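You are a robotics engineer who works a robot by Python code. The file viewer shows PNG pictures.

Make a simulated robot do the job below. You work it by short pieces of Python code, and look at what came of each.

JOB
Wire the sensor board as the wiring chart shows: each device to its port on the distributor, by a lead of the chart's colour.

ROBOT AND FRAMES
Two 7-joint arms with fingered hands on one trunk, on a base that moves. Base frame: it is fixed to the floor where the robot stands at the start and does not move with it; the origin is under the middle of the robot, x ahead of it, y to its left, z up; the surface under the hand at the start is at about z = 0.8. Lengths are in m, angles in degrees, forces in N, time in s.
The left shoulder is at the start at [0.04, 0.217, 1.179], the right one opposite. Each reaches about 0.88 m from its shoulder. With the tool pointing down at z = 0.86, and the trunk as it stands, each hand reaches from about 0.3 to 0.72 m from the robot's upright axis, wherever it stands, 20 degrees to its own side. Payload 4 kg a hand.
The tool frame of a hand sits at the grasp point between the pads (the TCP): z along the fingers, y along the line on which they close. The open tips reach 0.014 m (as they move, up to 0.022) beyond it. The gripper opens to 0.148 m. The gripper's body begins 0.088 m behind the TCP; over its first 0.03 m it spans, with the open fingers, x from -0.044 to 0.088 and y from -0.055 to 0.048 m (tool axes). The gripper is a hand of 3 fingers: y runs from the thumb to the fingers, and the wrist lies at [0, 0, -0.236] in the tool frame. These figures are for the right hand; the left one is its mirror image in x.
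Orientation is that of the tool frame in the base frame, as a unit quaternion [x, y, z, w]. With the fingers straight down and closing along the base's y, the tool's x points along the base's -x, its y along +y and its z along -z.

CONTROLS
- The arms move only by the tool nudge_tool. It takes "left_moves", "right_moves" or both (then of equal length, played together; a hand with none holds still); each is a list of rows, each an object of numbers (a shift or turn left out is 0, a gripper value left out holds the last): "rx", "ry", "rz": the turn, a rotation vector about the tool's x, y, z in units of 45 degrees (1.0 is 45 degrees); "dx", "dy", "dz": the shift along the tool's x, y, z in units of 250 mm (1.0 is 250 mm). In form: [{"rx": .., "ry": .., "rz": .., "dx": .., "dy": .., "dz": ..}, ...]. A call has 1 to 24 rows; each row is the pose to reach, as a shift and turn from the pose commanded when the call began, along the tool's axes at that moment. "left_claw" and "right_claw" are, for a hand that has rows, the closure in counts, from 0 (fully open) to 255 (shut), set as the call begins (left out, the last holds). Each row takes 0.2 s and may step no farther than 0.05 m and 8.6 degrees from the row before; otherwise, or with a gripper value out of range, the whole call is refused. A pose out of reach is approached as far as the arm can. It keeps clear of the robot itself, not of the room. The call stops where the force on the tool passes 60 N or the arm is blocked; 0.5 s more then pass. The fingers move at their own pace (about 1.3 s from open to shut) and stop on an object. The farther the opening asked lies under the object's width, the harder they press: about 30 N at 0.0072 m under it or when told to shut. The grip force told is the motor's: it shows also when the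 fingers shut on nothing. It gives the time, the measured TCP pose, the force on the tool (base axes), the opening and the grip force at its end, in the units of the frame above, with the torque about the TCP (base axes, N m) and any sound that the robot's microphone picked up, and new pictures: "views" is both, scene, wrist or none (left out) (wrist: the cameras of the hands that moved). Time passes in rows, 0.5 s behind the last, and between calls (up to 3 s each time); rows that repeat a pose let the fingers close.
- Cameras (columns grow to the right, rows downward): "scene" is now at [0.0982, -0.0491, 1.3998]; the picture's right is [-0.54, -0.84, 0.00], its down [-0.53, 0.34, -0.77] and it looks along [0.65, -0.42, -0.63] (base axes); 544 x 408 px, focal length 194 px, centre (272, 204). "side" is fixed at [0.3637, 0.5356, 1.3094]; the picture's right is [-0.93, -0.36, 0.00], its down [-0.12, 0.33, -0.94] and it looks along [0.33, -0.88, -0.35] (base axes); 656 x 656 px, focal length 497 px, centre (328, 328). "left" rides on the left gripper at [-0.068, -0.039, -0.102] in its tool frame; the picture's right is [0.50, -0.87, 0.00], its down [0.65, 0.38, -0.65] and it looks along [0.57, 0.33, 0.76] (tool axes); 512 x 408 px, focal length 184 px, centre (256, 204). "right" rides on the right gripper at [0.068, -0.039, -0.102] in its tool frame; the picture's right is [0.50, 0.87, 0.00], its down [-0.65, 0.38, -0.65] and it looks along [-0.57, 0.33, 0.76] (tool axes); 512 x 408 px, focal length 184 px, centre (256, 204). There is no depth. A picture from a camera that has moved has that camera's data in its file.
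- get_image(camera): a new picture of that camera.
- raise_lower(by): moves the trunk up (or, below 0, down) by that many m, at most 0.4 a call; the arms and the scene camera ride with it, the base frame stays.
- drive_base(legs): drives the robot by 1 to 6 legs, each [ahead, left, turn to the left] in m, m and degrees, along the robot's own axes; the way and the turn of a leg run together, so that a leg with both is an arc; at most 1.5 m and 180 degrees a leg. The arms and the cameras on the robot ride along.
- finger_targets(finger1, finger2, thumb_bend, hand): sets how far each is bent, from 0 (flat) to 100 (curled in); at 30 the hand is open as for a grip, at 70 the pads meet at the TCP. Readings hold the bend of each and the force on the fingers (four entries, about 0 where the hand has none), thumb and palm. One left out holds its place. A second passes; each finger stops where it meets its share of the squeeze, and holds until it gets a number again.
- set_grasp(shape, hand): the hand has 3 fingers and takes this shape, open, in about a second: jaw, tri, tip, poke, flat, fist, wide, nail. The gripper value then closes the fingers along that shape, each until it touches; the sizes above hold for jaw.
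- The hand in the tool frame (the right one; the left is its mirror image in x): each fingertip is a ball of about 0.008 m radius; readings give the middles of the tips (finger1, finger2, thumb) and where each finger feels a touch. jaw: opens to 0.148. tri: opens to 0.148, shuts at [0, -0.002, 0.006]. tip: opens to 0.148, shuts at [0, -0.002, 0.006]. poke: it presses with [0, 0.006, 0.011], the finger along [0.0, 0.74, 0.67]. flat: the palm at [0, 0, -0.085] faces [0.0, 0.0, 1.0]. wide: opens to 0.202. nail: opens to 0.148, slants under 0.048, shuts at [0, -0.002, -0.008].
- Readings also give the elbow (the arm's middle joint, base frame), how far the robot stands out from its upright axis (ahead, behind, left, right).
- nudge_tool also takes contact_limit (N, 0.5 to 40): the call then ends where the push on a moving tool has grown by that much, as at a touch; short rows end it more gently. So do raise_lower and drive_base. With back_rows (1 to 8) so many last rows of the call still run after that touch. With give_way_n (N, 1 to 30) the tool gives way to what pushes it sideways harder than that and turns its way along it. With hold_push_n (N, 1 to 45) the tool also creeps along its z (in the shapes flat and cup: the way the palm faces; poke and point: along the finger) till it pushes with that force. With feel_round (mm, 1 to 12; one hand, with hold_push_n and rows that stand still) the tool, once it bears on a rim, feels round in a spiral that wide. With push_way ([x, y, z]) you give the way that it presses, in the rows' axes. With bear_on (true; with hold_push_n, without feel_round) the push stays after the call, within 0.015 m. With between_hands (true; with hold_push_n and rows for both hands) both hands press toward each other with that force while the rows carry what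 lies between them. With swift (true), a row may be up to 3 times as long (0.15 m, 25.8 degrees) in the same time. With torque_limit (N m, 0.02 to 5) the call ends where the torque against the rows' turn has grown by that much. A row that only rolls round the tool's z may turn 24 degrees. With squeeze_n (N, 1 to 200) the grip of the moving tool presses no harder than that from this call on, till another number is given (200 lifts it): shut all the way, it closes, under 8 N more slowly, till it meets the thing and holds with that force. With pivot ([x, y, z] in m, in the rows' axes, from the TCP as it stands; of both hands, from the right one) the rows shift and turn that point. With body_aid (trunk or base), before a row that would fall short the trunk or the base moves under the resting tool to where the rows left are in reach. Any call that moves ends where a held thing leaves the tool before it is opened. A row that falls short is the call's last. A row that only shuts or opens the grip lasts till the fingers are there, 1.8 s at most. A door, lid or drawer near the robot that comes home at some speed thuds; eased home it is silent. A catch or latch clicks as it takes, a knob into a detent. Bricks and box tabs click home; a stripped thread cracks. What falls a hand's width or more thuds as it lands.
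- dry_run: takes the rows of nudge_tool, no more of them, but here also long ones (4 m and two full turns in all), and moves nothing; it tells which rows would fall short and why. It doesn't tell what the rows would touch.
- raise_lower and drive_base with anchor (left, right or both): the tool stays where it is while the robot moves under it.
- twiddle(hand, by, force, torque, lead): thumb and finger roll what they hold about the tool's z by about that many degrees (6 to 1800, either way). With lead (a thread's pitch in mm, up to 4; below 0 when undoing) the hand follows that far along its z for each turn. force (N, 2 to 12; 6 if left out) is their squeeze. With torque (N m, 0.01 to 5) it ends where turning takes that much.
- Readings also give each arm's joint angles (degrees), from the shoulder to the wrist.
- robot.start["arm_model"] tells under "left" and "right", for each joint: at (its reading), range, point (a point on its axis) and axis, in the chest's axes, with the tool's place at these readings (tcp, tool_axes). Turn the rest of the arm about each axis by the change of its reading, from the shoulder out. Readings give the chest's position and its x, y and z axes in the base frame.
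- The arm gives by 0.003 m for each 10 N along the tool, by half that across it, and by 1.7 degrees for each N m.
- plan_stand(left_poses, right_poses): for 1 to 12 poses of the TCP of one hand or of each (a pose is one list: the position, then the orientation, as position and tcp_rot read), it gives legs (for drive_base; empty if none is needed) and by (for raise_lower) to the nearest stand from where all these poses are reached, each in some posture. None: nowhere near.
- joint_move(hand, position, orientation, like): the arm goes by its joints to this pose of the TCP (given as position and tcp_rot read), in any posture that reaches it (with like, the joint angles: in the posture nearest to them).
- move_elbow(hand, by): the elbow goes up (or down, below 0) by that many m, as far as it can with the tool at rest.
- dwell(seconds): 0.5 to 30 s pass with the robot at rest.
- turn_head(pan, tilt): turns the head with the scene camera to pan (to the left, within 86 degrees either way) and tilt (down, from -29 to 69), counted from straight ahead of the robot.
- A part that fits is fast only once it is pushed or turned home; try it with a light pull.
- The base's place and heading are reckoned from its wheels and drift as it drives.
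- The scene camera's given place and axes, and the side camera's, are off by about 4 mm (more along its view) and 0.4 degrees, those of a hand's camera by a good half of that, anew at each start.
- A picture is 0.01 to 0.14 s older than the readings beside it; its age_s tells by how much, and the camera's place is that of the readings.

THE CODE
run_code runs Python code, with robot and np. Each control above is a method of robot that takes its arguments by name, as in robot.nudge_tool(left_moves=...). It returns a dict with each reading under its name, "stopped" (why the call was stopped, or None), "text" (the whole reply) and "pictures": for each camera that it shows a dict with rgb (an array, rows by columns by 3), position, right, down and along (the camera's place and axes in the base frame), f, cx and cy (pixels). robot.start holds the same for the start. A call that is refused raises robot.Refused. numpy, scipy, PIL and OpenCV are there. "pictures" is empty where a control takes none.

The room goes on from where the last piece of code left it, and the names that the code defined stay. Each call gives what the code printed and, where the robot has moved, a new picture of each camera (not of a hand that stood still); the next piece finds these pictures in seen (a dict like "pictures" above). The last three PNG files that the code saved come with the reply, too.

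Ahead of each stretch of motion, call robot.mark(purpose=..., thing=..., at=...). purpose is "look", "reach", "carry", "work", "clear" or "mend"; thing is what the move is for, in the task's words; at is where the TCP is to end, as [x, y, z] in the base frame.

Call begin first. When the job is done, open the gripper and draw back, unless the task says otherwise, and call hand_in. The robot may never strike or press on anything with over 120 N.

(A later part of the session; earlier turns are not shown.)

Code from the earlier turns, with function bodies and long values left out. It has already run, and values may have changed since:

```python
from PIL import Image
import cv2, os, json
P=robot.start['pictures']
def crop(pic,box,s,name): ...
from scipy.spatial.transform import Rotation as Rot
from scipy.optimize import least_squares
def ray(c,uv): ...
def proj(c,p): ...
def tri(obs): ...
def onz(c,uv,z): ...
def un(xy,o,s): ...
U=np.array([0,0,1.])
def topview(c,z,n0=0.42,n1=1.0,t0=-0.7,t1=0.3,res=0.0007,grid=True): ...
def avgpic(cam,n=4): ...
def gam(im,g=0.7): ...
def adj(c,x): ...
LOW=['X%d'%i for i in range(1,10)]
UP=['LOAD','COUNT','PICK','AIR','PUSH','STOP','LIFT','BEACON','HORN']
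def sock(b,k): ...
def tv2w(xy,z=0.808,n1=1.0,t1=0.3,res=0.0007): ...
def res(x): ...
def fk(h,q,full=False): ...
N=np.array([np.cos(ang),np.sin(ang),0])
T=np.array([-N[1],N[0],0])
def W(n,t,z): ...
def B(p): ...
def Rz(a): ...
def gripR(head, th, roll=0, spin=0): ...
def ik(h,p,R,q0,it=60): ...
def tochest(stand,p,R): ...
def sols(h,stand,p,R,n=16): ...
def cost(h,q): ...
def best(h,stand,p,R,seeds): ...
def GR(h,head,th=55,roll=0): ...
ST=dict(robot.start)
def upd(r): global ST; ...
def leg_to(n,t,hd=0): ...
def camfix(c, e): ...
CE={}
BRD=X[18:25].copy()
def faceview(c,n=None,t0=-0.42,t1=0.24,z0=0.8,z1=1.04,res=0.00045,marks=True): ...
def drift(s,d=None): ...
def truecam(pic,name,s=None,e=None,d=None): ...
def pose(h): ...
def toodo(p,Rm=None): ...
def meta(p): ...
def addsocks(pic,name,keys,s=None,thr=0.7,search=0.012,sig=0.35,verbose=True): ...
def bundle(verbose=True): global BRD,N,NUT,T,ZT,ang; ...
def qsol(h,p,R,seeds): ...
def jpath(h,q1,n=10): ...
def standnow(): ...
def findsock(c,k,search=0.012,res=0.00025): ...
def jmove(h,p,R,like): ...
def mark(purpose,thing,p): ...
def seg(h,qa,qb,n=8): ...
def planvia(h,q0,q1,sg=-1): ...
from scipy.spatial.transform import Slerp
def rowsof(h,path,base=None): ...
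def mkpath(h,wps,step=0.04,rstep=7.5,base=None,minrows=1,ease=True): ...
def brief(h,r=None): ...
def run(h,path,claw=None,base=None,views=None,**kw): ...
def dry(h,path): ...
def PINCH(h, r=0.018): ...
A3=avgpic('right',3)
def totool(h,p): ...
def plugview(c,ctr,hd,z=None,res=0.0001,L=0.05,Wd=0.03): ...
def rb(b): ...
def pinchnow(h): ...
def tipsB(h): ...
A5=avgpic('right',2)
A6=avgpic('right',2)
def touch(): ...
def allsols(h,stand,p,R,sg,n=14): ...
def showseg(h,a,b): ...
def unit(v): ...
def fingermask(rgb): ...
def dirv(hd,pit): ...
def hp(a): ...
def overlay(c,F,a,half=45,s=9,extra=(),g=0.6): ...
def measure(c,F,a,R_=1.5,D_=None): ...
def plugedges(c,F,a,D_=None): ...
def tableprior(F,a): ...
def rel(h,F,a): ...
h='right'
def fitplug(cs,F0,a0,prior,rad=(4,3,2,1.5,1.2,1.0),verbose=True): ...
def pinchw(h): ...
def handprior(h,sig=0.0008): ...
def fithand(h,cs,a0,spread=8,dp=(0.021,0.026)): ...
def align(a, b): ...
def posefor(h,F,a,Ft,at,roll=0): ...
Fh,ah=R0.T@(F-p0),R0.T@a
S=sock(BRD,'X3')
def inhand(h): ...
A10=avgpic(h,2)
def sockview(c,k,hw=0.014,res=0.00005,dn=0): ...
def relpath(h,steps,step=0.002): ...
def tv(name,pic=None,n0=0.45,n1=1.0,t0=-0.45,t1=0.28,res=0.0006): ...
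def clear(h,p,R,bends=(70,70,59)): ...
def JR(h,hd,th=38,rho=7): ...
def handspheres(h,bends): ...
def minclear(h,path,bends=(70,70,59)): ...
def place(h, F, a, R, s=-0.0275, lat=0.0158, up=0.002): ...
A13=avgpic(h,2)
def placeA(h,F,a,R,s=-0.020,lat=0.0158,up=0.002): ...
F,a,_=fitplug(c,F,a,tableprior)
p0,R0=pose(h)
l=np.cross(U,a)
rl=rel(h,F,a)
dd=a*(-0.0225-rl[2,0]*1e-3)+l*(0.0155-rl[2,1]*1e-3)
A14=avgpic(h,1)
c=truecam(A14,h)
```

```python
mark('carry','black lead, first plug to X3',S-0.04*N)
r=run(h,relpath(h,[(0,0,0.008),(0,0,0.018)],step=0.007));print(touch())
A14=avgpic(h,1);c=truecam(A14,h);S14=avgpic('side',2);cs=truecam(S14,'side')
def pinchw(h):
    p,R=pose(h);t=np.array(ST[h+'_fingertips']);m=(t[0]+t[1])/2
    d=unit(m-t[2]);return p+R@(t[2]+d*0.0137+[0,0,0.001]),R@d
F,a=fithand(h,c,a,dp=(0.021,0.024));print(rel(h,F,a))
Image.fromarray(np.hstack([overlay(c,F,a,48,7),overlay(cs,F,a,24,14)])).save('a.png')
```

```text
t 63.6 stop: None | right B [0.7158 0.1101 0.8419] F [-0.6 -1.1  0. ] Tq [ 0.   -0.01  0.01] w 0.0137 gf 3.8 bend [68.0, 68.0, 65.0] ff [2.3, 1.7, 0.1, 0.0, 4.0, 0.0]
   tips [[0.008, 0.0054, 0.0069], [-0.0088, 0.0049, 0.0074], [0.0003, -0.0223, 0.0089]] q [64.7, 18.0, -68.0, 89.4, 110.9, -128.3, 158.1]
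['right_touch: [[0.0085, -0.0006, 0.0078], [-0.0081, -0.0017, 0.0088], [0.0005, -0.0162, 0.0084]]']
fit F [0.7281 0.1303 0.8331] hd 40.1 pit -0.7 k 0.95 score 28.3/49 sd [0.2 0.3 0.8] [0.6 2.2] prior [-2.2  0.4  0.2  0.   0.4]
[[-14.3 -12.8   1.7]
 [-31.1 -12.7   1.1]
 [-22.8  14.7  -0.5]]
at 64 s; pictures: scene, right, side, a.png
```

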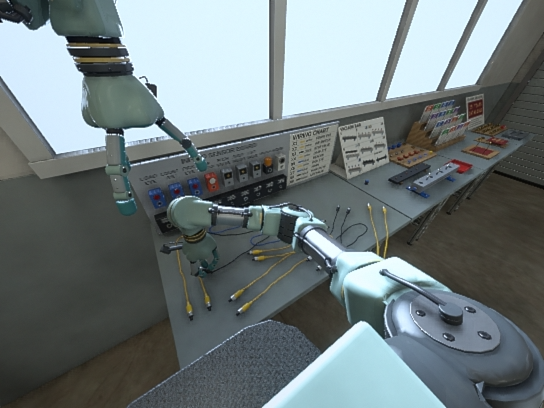

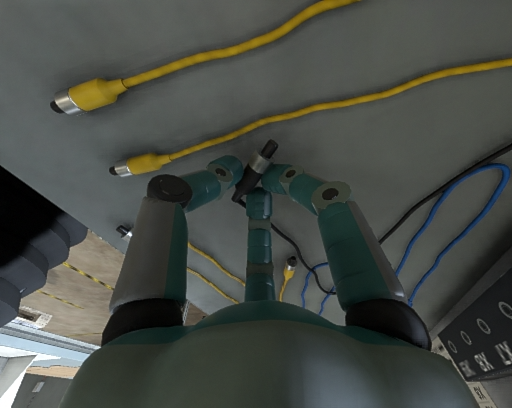

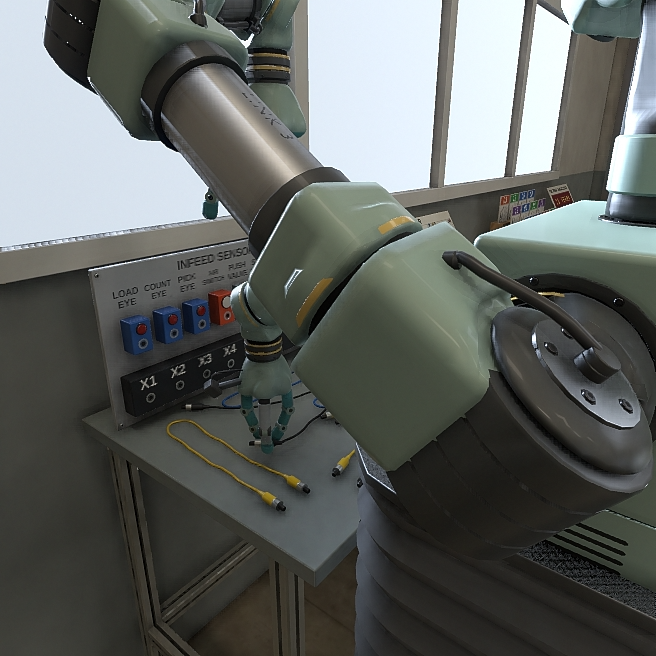

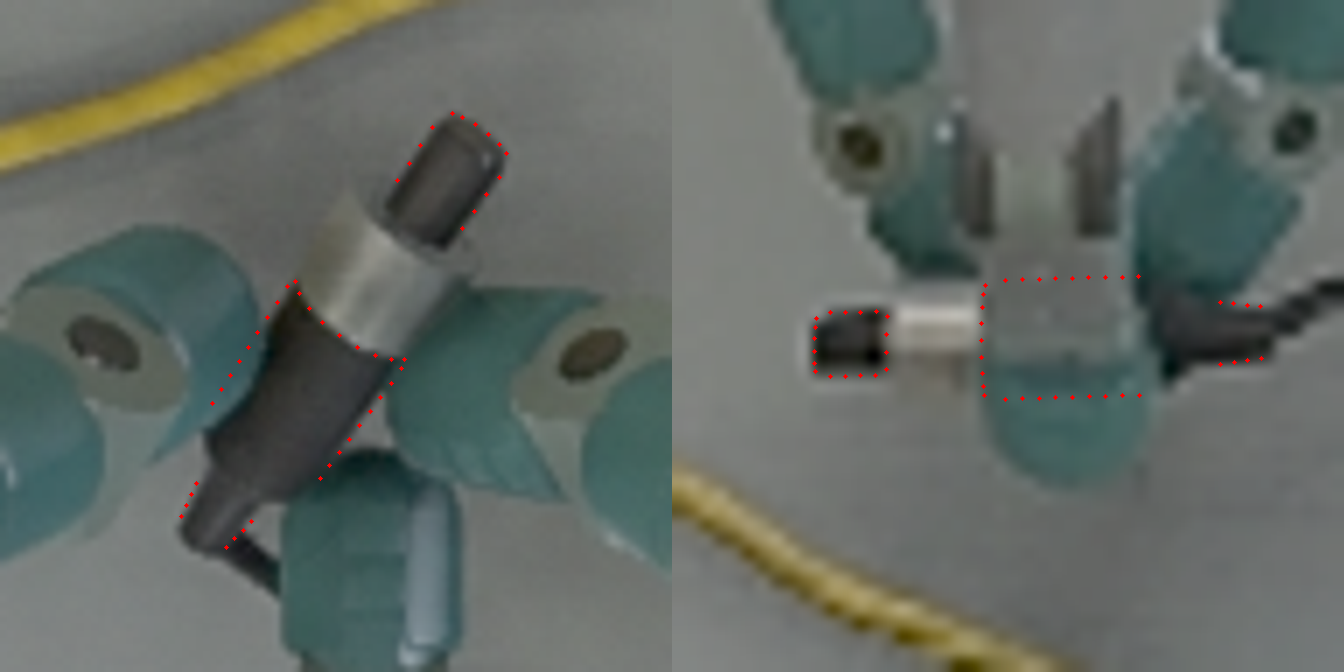

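```python
LP=0.0096
def sethand(h,F,a):
    global Fh,ah
    p,R=pose(h);Fh,ah=R.T@(F-p),R.T@a
sethand(h,F,a);print(Fh,ah)
def tippose(h,tip,R):
    return tip-R@(Fh+LP*ah),R
def yawfix(R): # turn R about the vertical so the plug heads along N
    return Rz(-hp(R@ah)[0])@R
R=yawfix(JR(h,0,42,0));tgt=tippose(h,S-0.014*N+U*0.001,R);print(hp(R@ah),clear(h,*tippose(h,S+U*0.001,R),(68,68,63)))
p0,R0=pose(h);Rm=Slerp([0,1],Rot.from_matrix([R0,R]))(0.75).as_matrix()
path=mkpath(h,[(tgt[0]+W(-0.045,0.012,0.008),Rm),tgt],step=0.03,rstep=7);print(len(path),minclear(h,path,(68,68,63)));dry(h,path)
r=run(h,path);print(touch())
A15=avgpic(h,2);c=truecam(A15,h);S15=avgpic('side',2);cs=truecam(S15,'side')
addsocks(A15,h,['X2','X3'],search=0.004,thr=0.7,sig=0.3)
F,a=fithand(h,c,inhand(h)[1],dp=(0.021,0.024));print(rel(h,F,a),'tip',B(F+LP*a-S),'pred',B(inhand(h)[0]+LP*inhand(h)[1]-S))
Image.fromarray(np.hstack([overlay(c,F,a,48,7,[S]),overlay(cs,F,a,24,14,[S])])).save('a.png')
```

```text
[ 0.0226 -0.007   0.0087] [0.9996 0.0279 0.0102]
(np.float64(-5.581764918852161e-15), np.float64(41.39518938045888)) {'dist': 6.9, 'dev': 29.4, 'plate': 42.9, 'table': 27.1}
10 {'dist': 20.9, 'dev': 43.4, 'plate': 56.9, 'table': 27.1}
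every row is in reach
right fingertips at the last pose, as now bent (base frame): [[0.898, -0.248, 0.849], [0.885, -0.245, 0.837], [0.9, -0.221, 0.842]]
t 66.1 stop: None | right B [0.9159 0.0336 0.8496] F [ 0.8  0.5 -0.2] Tq [-0.03 -0.02  0.01] w 0.0135 gf 4.5 bend [68.0, 69.0, 65.0] ff [2.3, 1.7, 0.0, 0.0, 3.8, 0.0]
   tips [[0.008, 0.0054, 0.0069], [-0.0088, 0.0049, 0.0074], [0.0003, -0.0223, 0.0089]] q [52.8, 19.1, -49.6, 78.5, 46.9, -84.3, 154.5]
['right_touch: [[0.0088, -0.001, 0.0088], [-0.0079, -0.0006, 0.0077], [-0.0001, -0.0163, 0.0092]]']
right 
fit F [0.9404 0.0425 0.8533] hd -1.2 pit 29.4 k 0.94 score 16.0/49 sd [0.2 0.3 0.8] [0.7 1.8] prior [ 0.8 -0.1  0.4  0.   0.2]
[[-13.4 -14.1   3.6]
 [-29.7 -14.4  -0.6]
 [-22.   13.3   0.7]] tip [-0.0101 -0.0001 -0.0028] pred [-0.0134 -0.0009  0.0038]
at 66 s; pictures: scene, right, side, a.png
```

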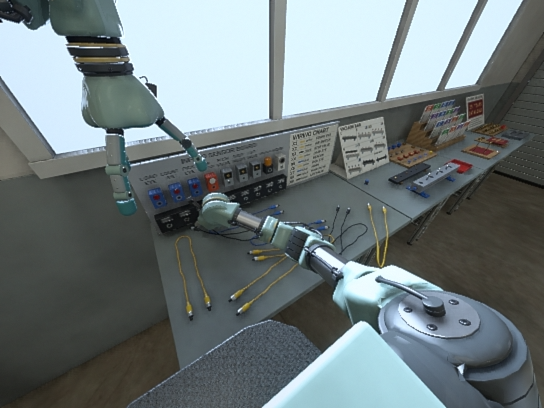

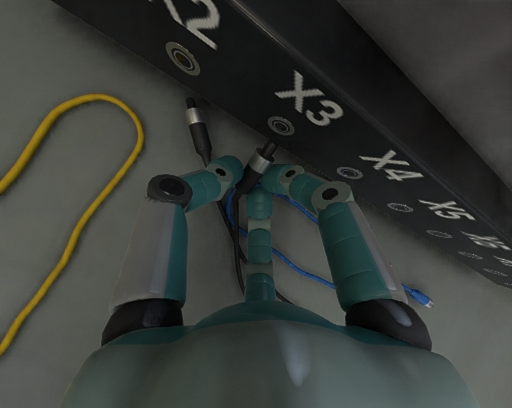

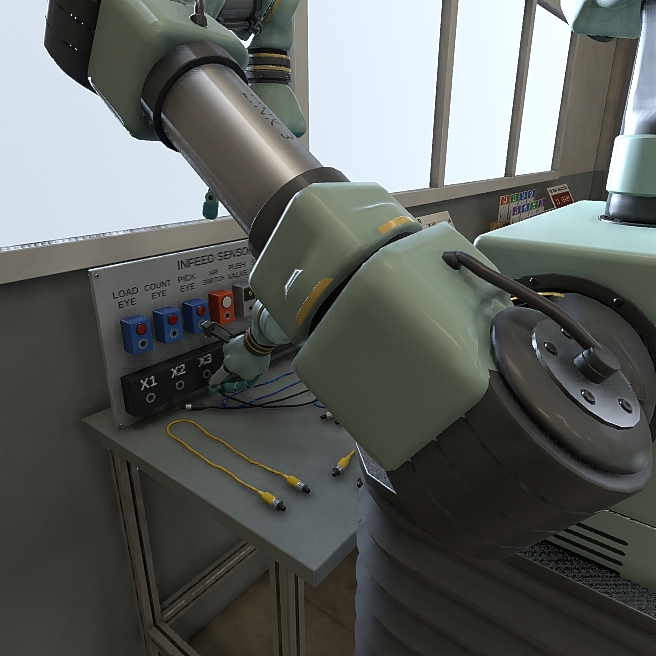

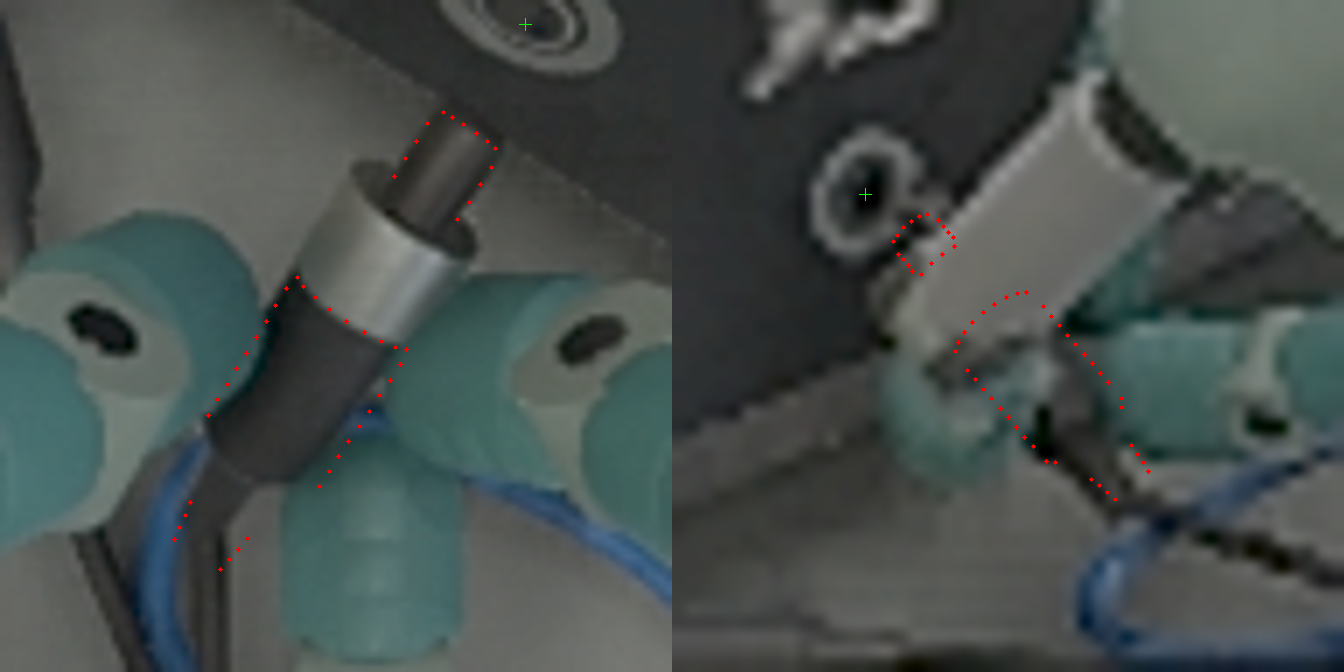

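```python
MOUNT={}
for hh in('right','left'):
    Ms=[]
    for pic,st in([(P[hh],robot.start)]):
        p=np.array(st[hh+'_position']);R=Rot.from_quat(st[hh+'_tcp_rot']).as_matrix()
        print(hh,R.T@(pic['position']-p),R.T@np.array([pic['right'],pic['down'],pic['along']]).T)
p=np.array(ST[h+'_position']);R=Rot.from_quat(ST[h+'_tcp_rot']).as_matrix()
print('last call',R.T@(A15['position']-p))
pic=robot.get_image(camera=h)['pictures'][h];print('now',R.T@(pic['position']-p),R.T@np.array([pic['right'],pic['down'],pic['along']]).T)
rr=robot.dry_run(right_moves=[{'dx':0.0}]);print(rr.keys(),rr['text'])
print(p+np.array(ST[h+'_fingertips'])@R.T)
```

```text
right [ 0.0688 -0.0384 -0.1036] [[ 0.4974 -0.6569 -0.5667]
 [ 0.8676  0.3762  0.3254]
 [-0.0005 -0.6534  0.7571]]
left [-0.0687 -0.0395 -0.1021] [[ 0.5008  0.6542  0.5668]
 [-0.8656  0.3795  0.3268]
 [-0.0013 -0.6542  0.7563]]
last call [ 0.0688 -0.0409 -0.102 ]
now [ 0.0688 -0.0409 -0.102 ] [[ 0.5001 -0.6555 -0.5659]
 [ 0.8659  0.3773  0.3284]
 [-0.0017 -0.6543  0.7563]]
dict_keys(['stopped', 'text', 'every row is in reach', 'right fingertips at the last pose, as now bent (base frame)', 'pictures']) every row is in reach
right fingertips at the last pose, as now bent (base frame): [[0.898, -0.248, 0.849], [0.885, -0.245, 0.837], [0.9, -0.221, 0.842]]
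[[ 0.8977 -0.2491  0.8498]
 [ 0.8861 -0.2455  0.8382]
 [ 0.9006 -0.2212  0.8432]]
at 66 s; pictures: scene, side
```

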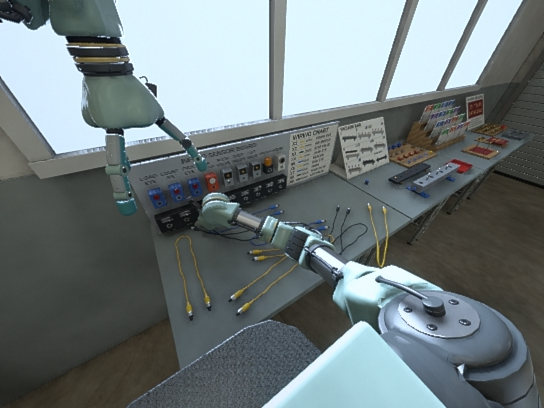

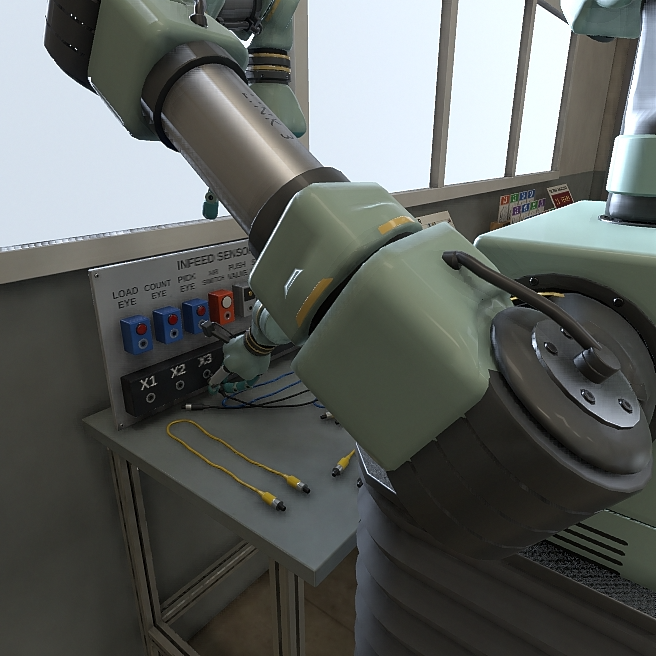

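```python
def findsock(c,k,search=0.004,res=0.0002,maskpts=None):
    p=sock(BRD,k);h0=0.012;hw=search+h0
    a=np.arange(-hw,hw+1e-9,res);G=p-a[None,:,None]*T-a[:,None,None]*U
    if (p-c['position'])@c['along']<0.02:return None
    uv=proj(c,G)-0.5;H,Wd=c['rgb'].shape[:2];u0=proj(c,p)
    if not(10<u0[0]<Wd-10 and 10<u0[1]<H-10):return None
    g=c['rgb'].astype('f4').mean(2)
    im=cv2.remap(g,uv[...,0].astype('f4'),uv[...,1].astype('f4'),cv2.INTER_LINEAR)
    nb=int(round(h0/res))
    body=1.05 if k in('PUSH','STOP','LIFT') else 1.3 if k=='HORN' else (0.65 if k in UP[:4] else 0.25)
    b2=np.arange(-2*nb,2*nb+1)*res;r2=np.hypot(b2[None],b2[:,None])
    tp=np.select([r2<0.0043,r2<0.0053,r2<0.0064,r2<0.0096],[0.15,1.1,body,1],body).astype('f4')
    J=np.c_[proj(c,p-res*T)-u0,proj(c,p-res*U)-u0];Si=J.T@J/0.62**2
    kk=np.arange(-nb,nb+1);xx,yy=np.meshgrid(kk,kk);K=np.exp(-0.5*(Si[0,0]*xx*xx+2*Si[0,1]*xx*yy+Si[1,1]*yy*yy));K/=K.sum()
    tp=cv2.filter2D(tp,-1,K.astype('f4'))[nb:3*nb+1,nb:3*nb+1]
    s=cv2.matchTemplate(im,np.ascontiguousarray(tp),cv2.TM_CCOEFF_NORMED);i,j=np.unravel_index(s.argmax(),s.shape)
    if i in(0,len(s)-1) or j in(0,len(s)-1):return None
    q=p-(j*res-search)*T-(i*res-search)*U
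    return proj(c,q),float(s.max()),q-p
def anchor(pic,name,main=None,thr=0.8,search=0.004,verbose=True,sig=0.0009):
    c=truecam(pic,name);ob=[]
    for k in LOW+UP:
        if np.linalg.norm(sock(BRD,k)-c['position'])>0.3:continue
        f=findsock(c,k,search)
        if f and f[1]>(thr if k!=main else 0.6):ob.append((k,f))
    def fn(d):
        c2=dict(c);c2['position']=c['position']+d
        return np.concatenate([(proj(c2,sock(BRD,k))-f[0])/(0.2 if k==main else 0.7) for k,f in ob]+[d/sig])
    d=least_squares(fn,np.zeros(3),x_scale=1e-3,loss='soft_l1').x
    if verbose:print('anchor',' '.join('%s(%.2f %.1f %.1f)'%(k,f[1],f[2]@T*1e3,f[2][2]*1e3) for k,f in ob),'shift',(B(d)*1e3).round(1))
    c['position']=c['position']+d;c['shift']=d;c['obs']=ob;return c
def mountR(h):
    sx=1 if h=='right' else -1;e=np.radians(40.86)
    rad=np.array([0.866*sx,-0.5,0]);al=-rad*np.sin(e)+np.array([0,0,np.cos(e)]);dn=-rad*np.cos(e)-np.array([0,0,np.sin(e)])
    return np.c_[np.cross(dn,al),dn,al]
def mountP(h):return np.array([0.0682*(1 if h=='right' else -1),-0.0394,-0.1022])
def toolof(h,c):
    # tool pose that belongs to a corrected camera c
    M=np.c_[c['right'],c['down'],c['along']]@Rot.from_rotvec(CE[h][3:]).as_matrix().T
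    R=M@mountR(h).T;return np.array(c['position'])-M@CE[h][:3]-R@mountP(h),R
print(mountR('right'),mountR('left'))
for q in(A3,A5,A6,A10,A13,A15):c=anchor(q,h)
c=anchor(A15,h,'X3');print(B(toolof(h,c)[0]),B(pose(h)[0]))
```

```text
[[ 0.5    -0.655  -0.5665]
 [ 0.866   0.3782  0.3271]
 [ 0.     -0.6542  0.7563]] [[ 0.5     0.655   0.5665]
 [-0.866   0.3782  0.3271]
 [ 0.     -0.6542  0.7563]]
anchor X2(0.93 0.0 0.0) X3(0.98 0.0 -0.2) X5(0.93 0.2 -0.2) X6(0.98 0.2 -0.2) COUNT(0.95 0.0 0.2) PICK(0.96 0.0 0.0) AIR(0.93 0.0 0.0) PUSH(0.97 0.0 -0.2) shift [ 0.1 -0.1  0. ]
anchor X2(0.97 -0.8 -0.2) X3(0.98 -0.8 -0.4) shift [-0.1  0.6  0.3]
anchor X2(0.98 0.0 -0.6) X3(0.98 0.0 -0.8) shift [0.1 0.1 0.6]
anchor X2(0.96 -0.4 0.6) X3(0.97 -0.2 0.8) AIR(0.92 -0.2 0.6) PUSH(0.98 -0.2 0.4) STOP(0.97 -0.2 0.6) shift [-0.1  0.4 -0.5]
anchor X3(0.94 1.6 1.6) shift [-1.  -0.7 -0.2]
anchor X2(0.94 0.2 1.8) X3(0.93 1.2 1.8) X4(0.94 2.2 1.8) X5(0.93 3.6 1.8) shift [-1.  -0.7 -0. ]
anchor X2(0.94 0.2 1.8) X3(0.93 1.2 1.8) X4(0.94 2.2 1.8) X5(0.93 3.6 1.8) shift [-1.  -0.7 -0. ]
[0.9154 0.0344 0.8499] [0.9159 0.0336 0.8496]
at 66 s; pictures: none, as the robot has not moved
```

```python
TOOL={}
def pinchw(h):
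    p,R=TOOL[h];t=np.array(ST[h+'_fingertips']);m=(t[0]+t[1])/2
    d=unit(m-t[2]);return p+R@(t[2]+d*0.0137+[0,0,0.001]),R@d
def rel(h,F,a):
    p,R=TOOL[h];t=p+np.array(ST[h+'_fingertips'])@R.T-F;l=unit(np.cross(U,a));u=np.cross(a,l)
    return (np.c_[t@a,t@l,t@u]*1e3).round(1)
def look(h,main=None,n=2,anch=True,verbose=True):
    pic=avgpic(h,n);c=anchor(pic,h,main,verbose=verbose) if anch else truecam(pic,h);TOOL[h]=toolof(h,c);c['pic']=pic;return c
def sethand(h,F,a):
    global Fh,ah
    p,R=TOOL[h];Fh,ah=R.T@(F-p),R.T@a
def inhand(h):
    p,R=TOOL[h];return p+R@Fh,R@ah
c14=truecam(A14,h);TOOL[h]=toolof(h,c14);F,a=fithand(h,c14,dirv(40,0),dp=(0.021,0.024));sethand(h,F,a);print(Fh,ah,rel(h,F,a))
c=look(h,'X3');F,a=inhand(h);e=B(F+LP*a-S);print('tip',e,hp(a))
mark('work','black plug into X3',pose(h)[0]+0.02*N+0.02*U)
r=run(h,relpath(h,[(0.004,-e[1],0.001-e[2]),(-e[0]-0.004+0.004,0,0)],step=0.0025),contact_limit=3.0);print(touch())
c=look(h,'X3');F,a=inhand(h);print('tip',B(F+LP*a-S),hp(a))
S15=avgpic('side',2);cs=truecam(S15,'side')
Image.fromarray(np.hstack([overlay(c,F,a,48,7,[S]),overlay(cs,F,a,24,14,[S])])).save('a.png')
```

```text
fit F [0.728  0.1301 0.8327] hd 40.2 pit -0.9 k 0.96 score 31.5/49 sd [0.2 0.3 0.8] [0.6 2.1] prior [-0.3 -0.1  0.2  0.   0.5]
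[ 0.0228 -0.0079  0.0094] [0.9995 0.0277 0.0121] [[-14.4 -13.7   2.3]
 [-31.2 -13.6   1.6]
 [-22.9  13.8   0.2]]
anchor X2(0.94 0.2 1.8) X3(0.93 1.2 1.8) X4(0.94 2.2 1.8) X5(0.93 3.6 1.8) shift [-1.  -0.7 -0. ]
tip [-0.0133  0.0008  0.0038] (np.float64(0.2815620189728203), np.float64(41.40383802642919))
t 68.2 stop: None | right B [0.9322 0.0332 0.8456] F [-0.8 -0.5  0.4] Tq [ 0.02  0.03 -0.04] w 0.013 gf 2.7 bend [69.0, 69.0, 65.0] ff [1.8, 0.9, 0.0, 0.0, 2.8, 0.0]
   tips [[0.008, 0.0054, 0.0069], [-0.0086, 0.005, 0.007], [0.0003, -0.0223, 0.0089]] q [54.4, 17.6, -49.7, 72.9, 46.1, -80.4, 151.2]
['right_touch: [[0.0077, -0.0025, 0.0077], [-0.0087, -0.0008, 0.0103], [0.001, -0.016, 0.0105]]']
anchor X2(0.94 -1.4 2.8) X3(0.70 -0.2 2.4) X5(0.91 1.0 1.4) X6(0.85 1.0 0.8) shift [-0.9  0.7 -0.4]
tip [ 0.0031 -0.0005  0.0007] (np.float64(0.05652622168846527), np.float64(41.384749037562145))
at 68 s; pictures: scene, right, side, a.png
```

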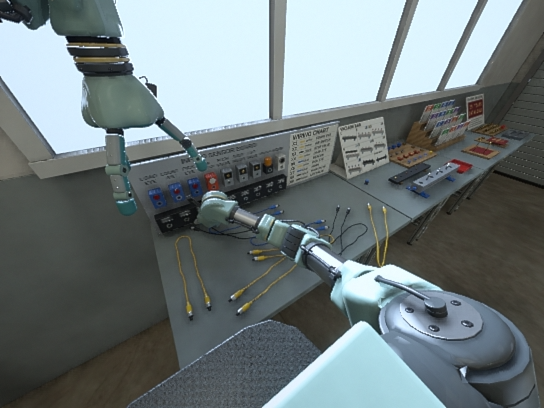

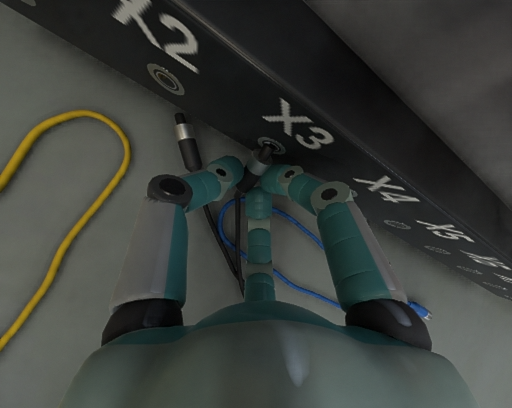

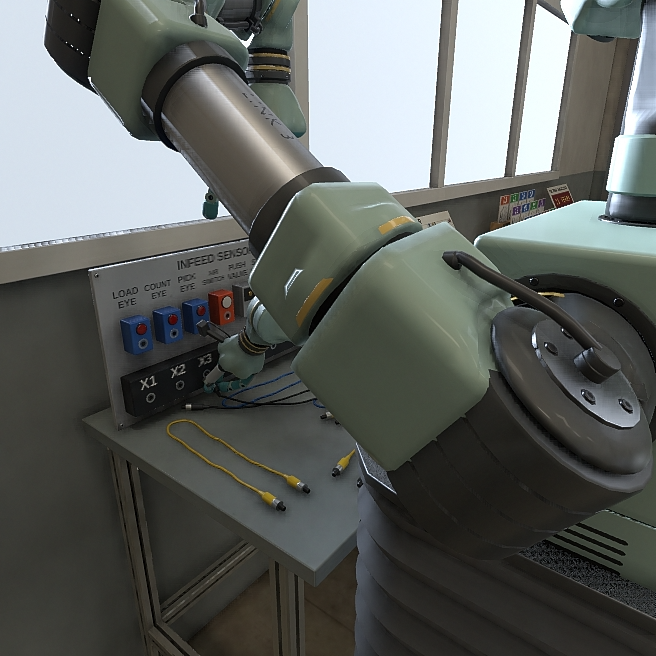

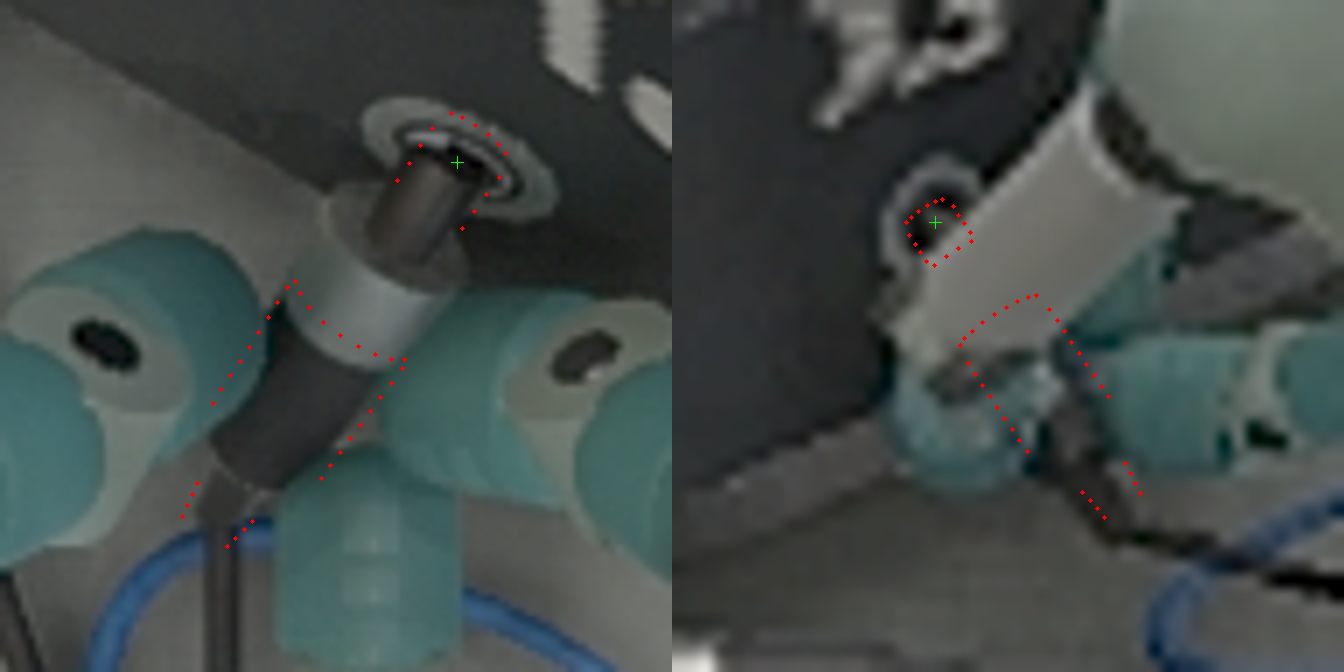

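```python
def show(h,S,F=None,a=None,name='a.png',side=True,half=42,s=8,g=0.55):
    c=LAST;p,R=TOOL[h];ctr=p+R@np.array([0.012*(1 if h=='right' else -1),-0.008,0.016])
    u=proj(c,ctr);x0,y0=int(u[0]-half),int(u[1]-half)
    im=np.array(Image.fromarray(gam(c['rgb'],g)).crop((x0,y0,x0+2*half,y0+2*half)).resize((2*half*s,2*half*s),Image.BICUBIC))
    if F is not None:
        pts,tan,M=plugedges(c,F,a)
        for q in (proj(c,F+pts@M)-[x0,y0])*s:cv2.circle(im,tuple(int(v) for v in q),1,(255,0,0),-1)
    if S is not None:cv2.drawMarker(im,tuple(int(v) for v in (proj(c,S)-[x0,y0])*s),(0,255,0),cv2.MARKER_CROSS,8,1)
    if side:
        cs=truecam(avgpic('side',2),'side');u=proj(cs,ctr);x0,y0=int(u[0]-21),int(u[1]-21)
        im=np.hstack([im,np.array(Image.fromarray(gam(cs['rgb'],g)).crop((x0,y0,x0+42,y0+42)).resize((2*half*s,2*half*s),Image.BICUBIC))])
    Image.fromarray(im).save(name)
r=run(h,relpath(h,[(-0.003,0,0.005),(-0.002,0,0.005)],step=0.002),contact_limit=4);print(touch())
LAST=look(h,'X3');print('pinch',B(pinchw(h)[0]-S));show(h,S)
```

```text
t 69.9 stop: None | right B [0.9275 0.0333 0.856 ] F [0.3 0.6 0.7] Tq [ 0.01  0.04 -0.02] w 0.0127 gf 2.9 bend [69.0, 69.0, 65.0] ff [1.8, 1.2, 0.0, 0.2, 2.7, 0.0]
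   tips [[0.008, 0.0054, 0.0069], [-0.0072, 0.004, 0.0074], [0.0003, -0.0223, 0.0089]] q [54.3, 18.1, -49.1, 75.5, 47.2, -83.2, 152.4]
['right_touch: [[0.008, -0.0026, 0.0082], [-0.0081, -0.0001, 0.011], [0.0007, -0.0161, 0.0114]]']
anchor X2(0.95 0.0 0.4) X3(0.79 0.6 0.4) X5(0.93 2.4 0.6) shift [-0.5 -0.3  0.6]
pinch [-0.0256 -0.0009 -0.0115]
at 70 s; pictures: scene, right, side, a.png
```

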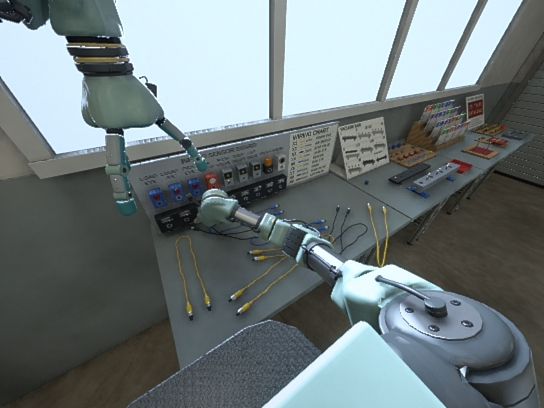

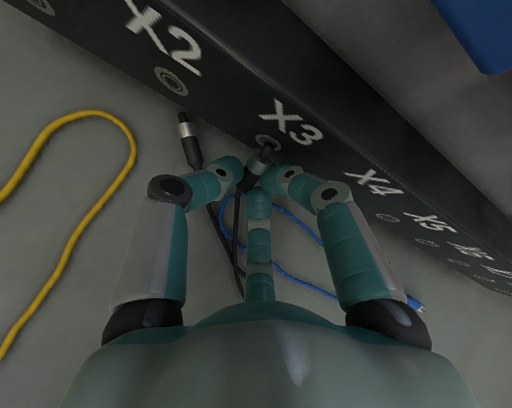

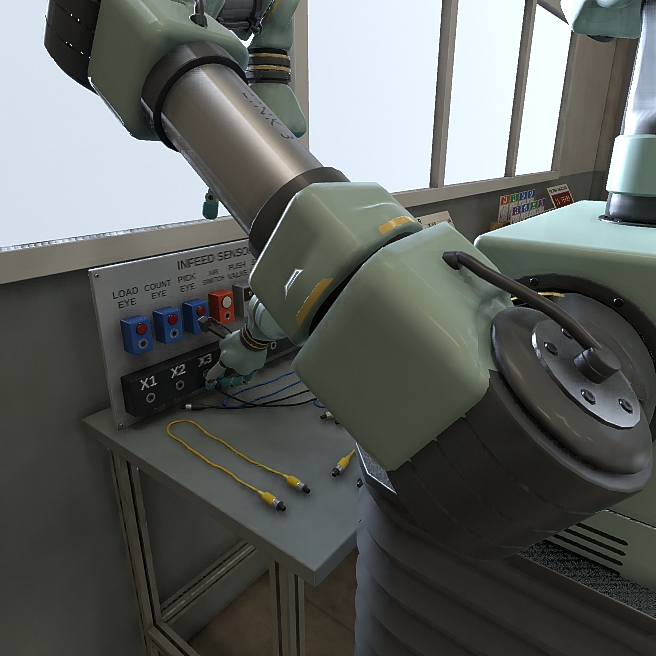

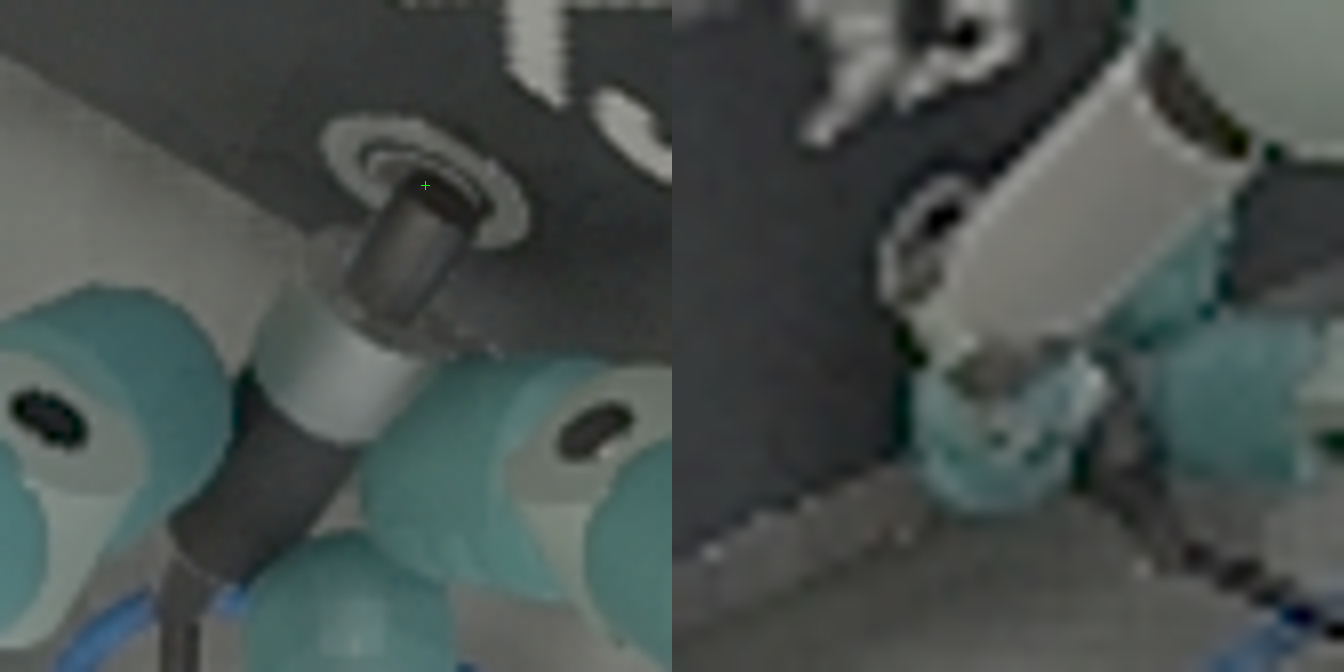

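```python
ZU=BRD[5]-0.0156
D=sock(BRD,'PICK')
pc,_=pinchw(h);e=B(W(BRD[1]-0.03,B(D)[1]-0.010,ZU-0.033)-pc);print(e)
mark('work','swing the black plug level in the fingers',pose(h)[0]+W(*e))
p0,R0=pose(h)
r=run(h,mkpath(h,[(p0+W(-0.008,e[1]*0.2,0.015),R0),(p0+W(*e),R0)],step=0.02));print(touch())
LAST=c=look(h,'PICK')
best_=[]
for p_ in(44,52,60):
    F,a=fithand(h,c,dirv(0,p_),spread=3,dp=(0.021,0.024));print(rel(h,F,a))
show(h,D,F,a,half=60,s=6)
```

```text
[-0.0044 -0.0091  0.0724]
t 71.4 stop: None | right B [0.9241 0.0242 0.9272] F [-0.4  0.4  1.1] Tq [ 0.01 -0.01 -0.01] w 0.0127 gf 2.5 bend [69.0, 69.0, 65.0] ff [1.7, 1.1, 0.1, 0.0, 2.7, 0.0]
   tips [[0.008, 0.0054, 0.0069], [-0.0072, 0.004, 0.0074], [0.0003, -0.0223, 0.0089]] q [59.0, 20.0, -46.3, 81.8, 56.0, -95.2, 155.9]
['right_touch: [[0.0077, -0.0019, 0.0084], [-0.0083, -0.0016, 0.0105], [0.0008, -0.0162, 0.0111]]']
anchor PICK(0.89 -0.6 -3.2) AIR(0.90 -2.2 -3.4) shift [1.3 0.1 1.4]
fit F [0.9428 0.0352 0.9415] hd 9.4 pit 57.0 k 0.93 score 12.8/49 sd [0.5 0.7 1.9] [2.2 2.6] prior [ 0.7 -0.5 -0.1 -0.2  0.1]
[[-17.4 -14.7   2.2]
 [-32.1 -11.9   5.4]
 [-23.5  13.3  -0.7]]
fit F [0.9428 0.0352 0.9415] hd 9.3 pit 57.1 k 0.92 score 12.7/49 sd [0.5 0.7 1.8] [2.2 2.5] prior [ 0.7 -0.5 -0.1 -0.2  0.1]
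[[-17.4 -14.7   2.2]
 [-32.1 -12.    5.4]
 [-23.6  13.3  -0.7]]
fit F [0.9428 0.0352 0.9415] hd 9.3 pit 57.0 k 0.93 score 12.9/49 sd [0.5 0.7 1.9] [2.2 2.6] prior [ 0.7 -0.5 -0.1 -0.2  0.1]
[[-17.4 -14.7   2.1]
 [-32.1 -12.    5.4]
 [-23.5  13.3  -0.7]]
at 71 s; pictures: scene, right, side, a.png
```

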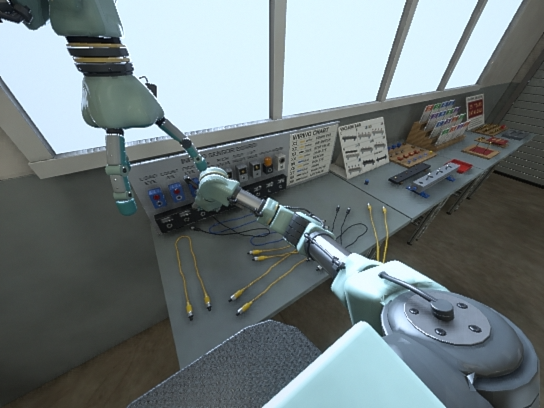

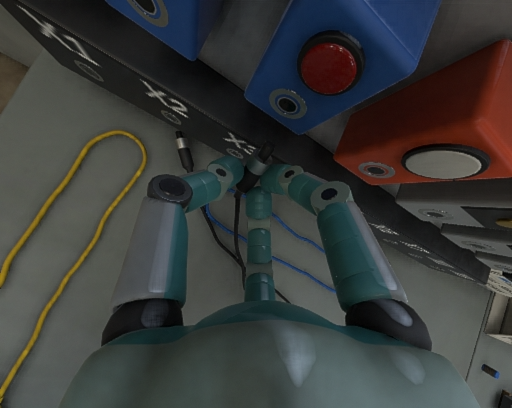

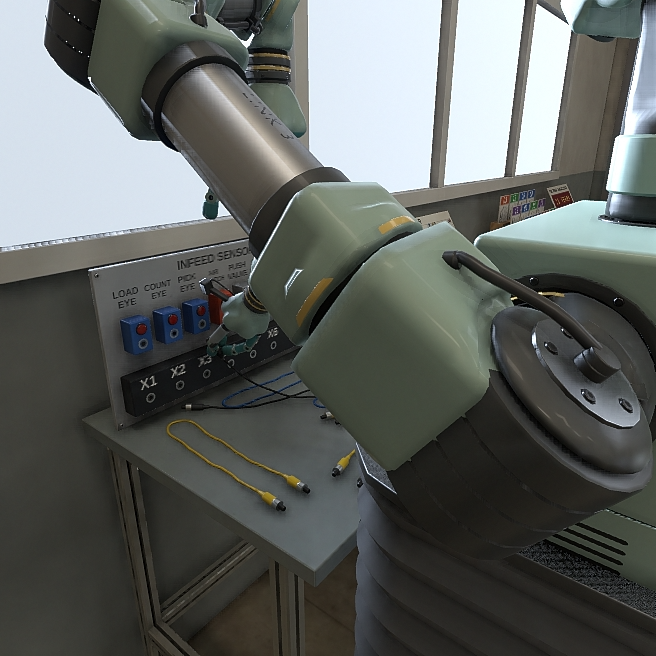

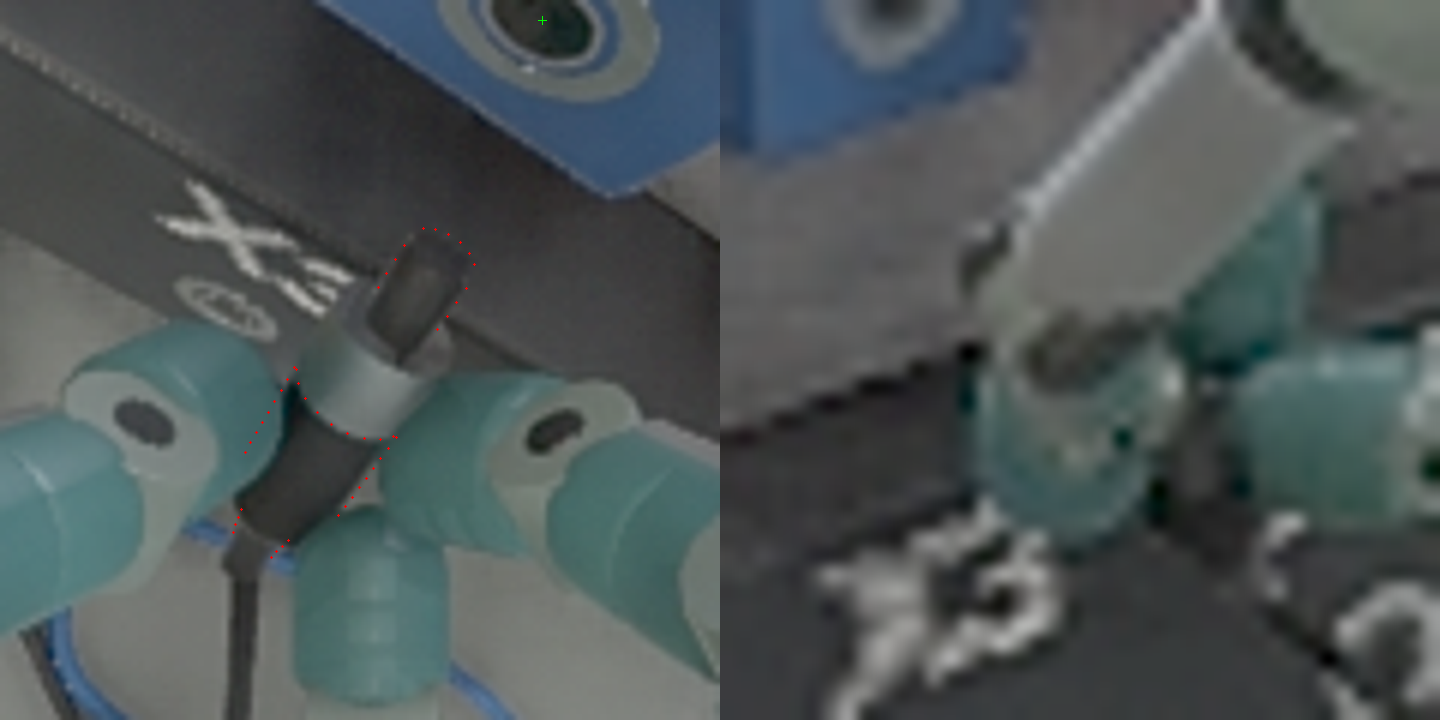

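```python
def rot_about(ax,deg):return Rot.from_rotvec(ax*np.radians(deg)).as_matrix()
pc,_=pinchw(h);p0,R0=TOOL[h];Lp=(F+LP*a-pc)@a;p_=hp(a)[1]
def corner(p):p=np.radians(p);return np.array([Lp*np.cos(p)-0.0033*np.sin(p),0,Lp*np.sin(p)+0.0033*np.cos(p)])
print(Lp,B(pc),B(F+LP*a),corner(p_))
tipt=B(D)[1]-0.009;lat=B(F+LP*a)[1]-B(pc)[1]
C=np.array([BRD[1]+0.0062,tipt-lat,ZU+0.0005])
ploc=R0.T@(pc-p0)
def handat(pinchB,dth):
    R=rot_about(-T,dth)@R0;return W(*pinchB)-R@ploc,R
st=C-corner(p_)
wp=[handat(st-[0,0,0.004],0),handat(st,0)]
for p,dth,fw in((49,0,0),(41,2,0),(32,5,0),(22,9,0.0005),(11,13,0.001),(-1,16,0.0015)):
    wp.append(handat(C-corner(p)+[fw,0,0],dth))
for p,R in wp:
    s=handspheres(h,(69,69,64));b=B(p+s[:,:3]@R.T)
    print(B(p+R@ploc),'knuckle',(b[3]-[BRD[1],B(D)[1],ZU]).round(3),'distal',(b[7]-[BRD[1],B(D)[1],ZU]).round(3),clear(h,p,R,(69,69,64)))
```

```text
0.03400539455876267 [0.9293 0.0327 0.9213] [0.948  0.0361 0.9495] [0.0157 0.     0.0303]
[0.9492 0.0301 0.9208] knuckle [-0.011 -0.043  0.027] distal [-0.004 -0.034 -0.005] {'dist': 11.8, 'dev': -8.1, 'plate': 29.6, 'table': 108.3}
[0.9492 0.0301 0.9248] knuckle [-0.011 -0.043  0.031] distal [-0.004 -0.034 -0.001] {'dist': 14.2, 'dev': -10.0, 'plate': 29.6, 'table': 112.3}
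[0.9452 0.0301 0.9273] knuckle [-0.015 -0.043  0.033] distal [-0.008 -0.034  0.002] {'dist': 19.0, 'dev': -6.4, 'plate': 33.6, 'table': 114.8}
[0.9415 0.0301 0.9304] knuckle [-0.021 -0.043  0.036] distal [-0.012 -0.034  0.005] {'dist': 23.5, 'dev': -1.7, 'plate': 38.3, 'table': 116.8}
[0.9379 0.0301 0.9343] knuckle [-0.027 -0.043  0.04 ] distal [-0.017 -0.034  0.009] {'dist': 28.3, 'dev': 3.5, 'plate': 43.5, 'table': 119.2}
[0.9352 0.0301 0.9394] knuckle [-0.034 -0.043  0.044] distal [-0.022 -0.034  0.015] {'dist': 33.1, 'dev': 7.9, 'plate': 47.3, 'table': 122.3}
[0.9332 0.0301 0.9454] knuckle [-0.04  -0.043  0.049] distal [-0.026 -0.034  0.021] {'dist': 38.1, 'dev': 9.8, 'plate': 49.8, 'table': 126.4}
[0.9324 0.0301 0.9525] knuckle [-0.044 -0.043  0.056] distal [-0.029 -0.034  0.028] {'dist': 43.5, 'dev': 11.1, 'plate': 51.1, 'table': 131.9}
at 71 s; pictures: none, as the robot has not moved
```

```python
wp=[(p+T*0.002,R) for p,R in wp]
path=mkpath(h,[wp[0]],step=0.008,base=TOOL[h],ease=False)+[wp[0]]+wp[1:]
r=run(h,path,base=TOOL[h],contact_limit=6);print(touch())
LAST=c=look(h,'PICK')
for p_ in(0,):
    F,a=fithand(h,c,dirv(0,p_),spread=8,dp=(0.021,0.024));print(rel(h,F,a))
show(h,D,F,a,half=60,s=6)
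```

```text
t 74.0 stop: stopped in row 10 (right hand): the held thing left the tool; the commanded pose is now the measured one | right B [0.932  0.0244 0.9418] F [-0.1 -0.1 -0.1] Tq [-0.02 -0.03  0.03] w 0.0064 gf 0.1 bend [70.0, 69.0, 66.0] ff [0.0, 0.0, 0.0, 0.0, 0.0, 0.1]
   tips [[0.0084, 0.0018, 0.0067], [-0.0081, 0.0054, 0.0061], [0.0009, -0.0174, 0.0075]] q [58.6, 20.8, -46.9, 83.5, 51.2, -91.0, 155.8]
['heard: thud']
anchor X1(0.90 1.4 -2.0) X2(0.91 1.0 -1.8) COUNT(0.81 0.8 -1.4) PICK(0.91 0.6 -1.2) AIR(0.82 0.4 -1.0) PUSH(0.92 0.2 -1.2) STOP(0.88 -0.2 -1.4) shift [ 0.2 -0.7  0.9]
fit F [0.9585 0.0359 0.9362] hd 23.0 pit 1.4 k 0.92 score 3.2/53 sd [0.4 1.1 1. ] [2.8 2.8] prior [ 0.1 -0.   0.2 -1.4  0. ]
[[-20.3  -6.8   6.6]
 [-32.8  -6.1  -4.7]
 [-17.9  12.7   0.4]]
at 74 s; pictures: scene, right, side, a.png
```

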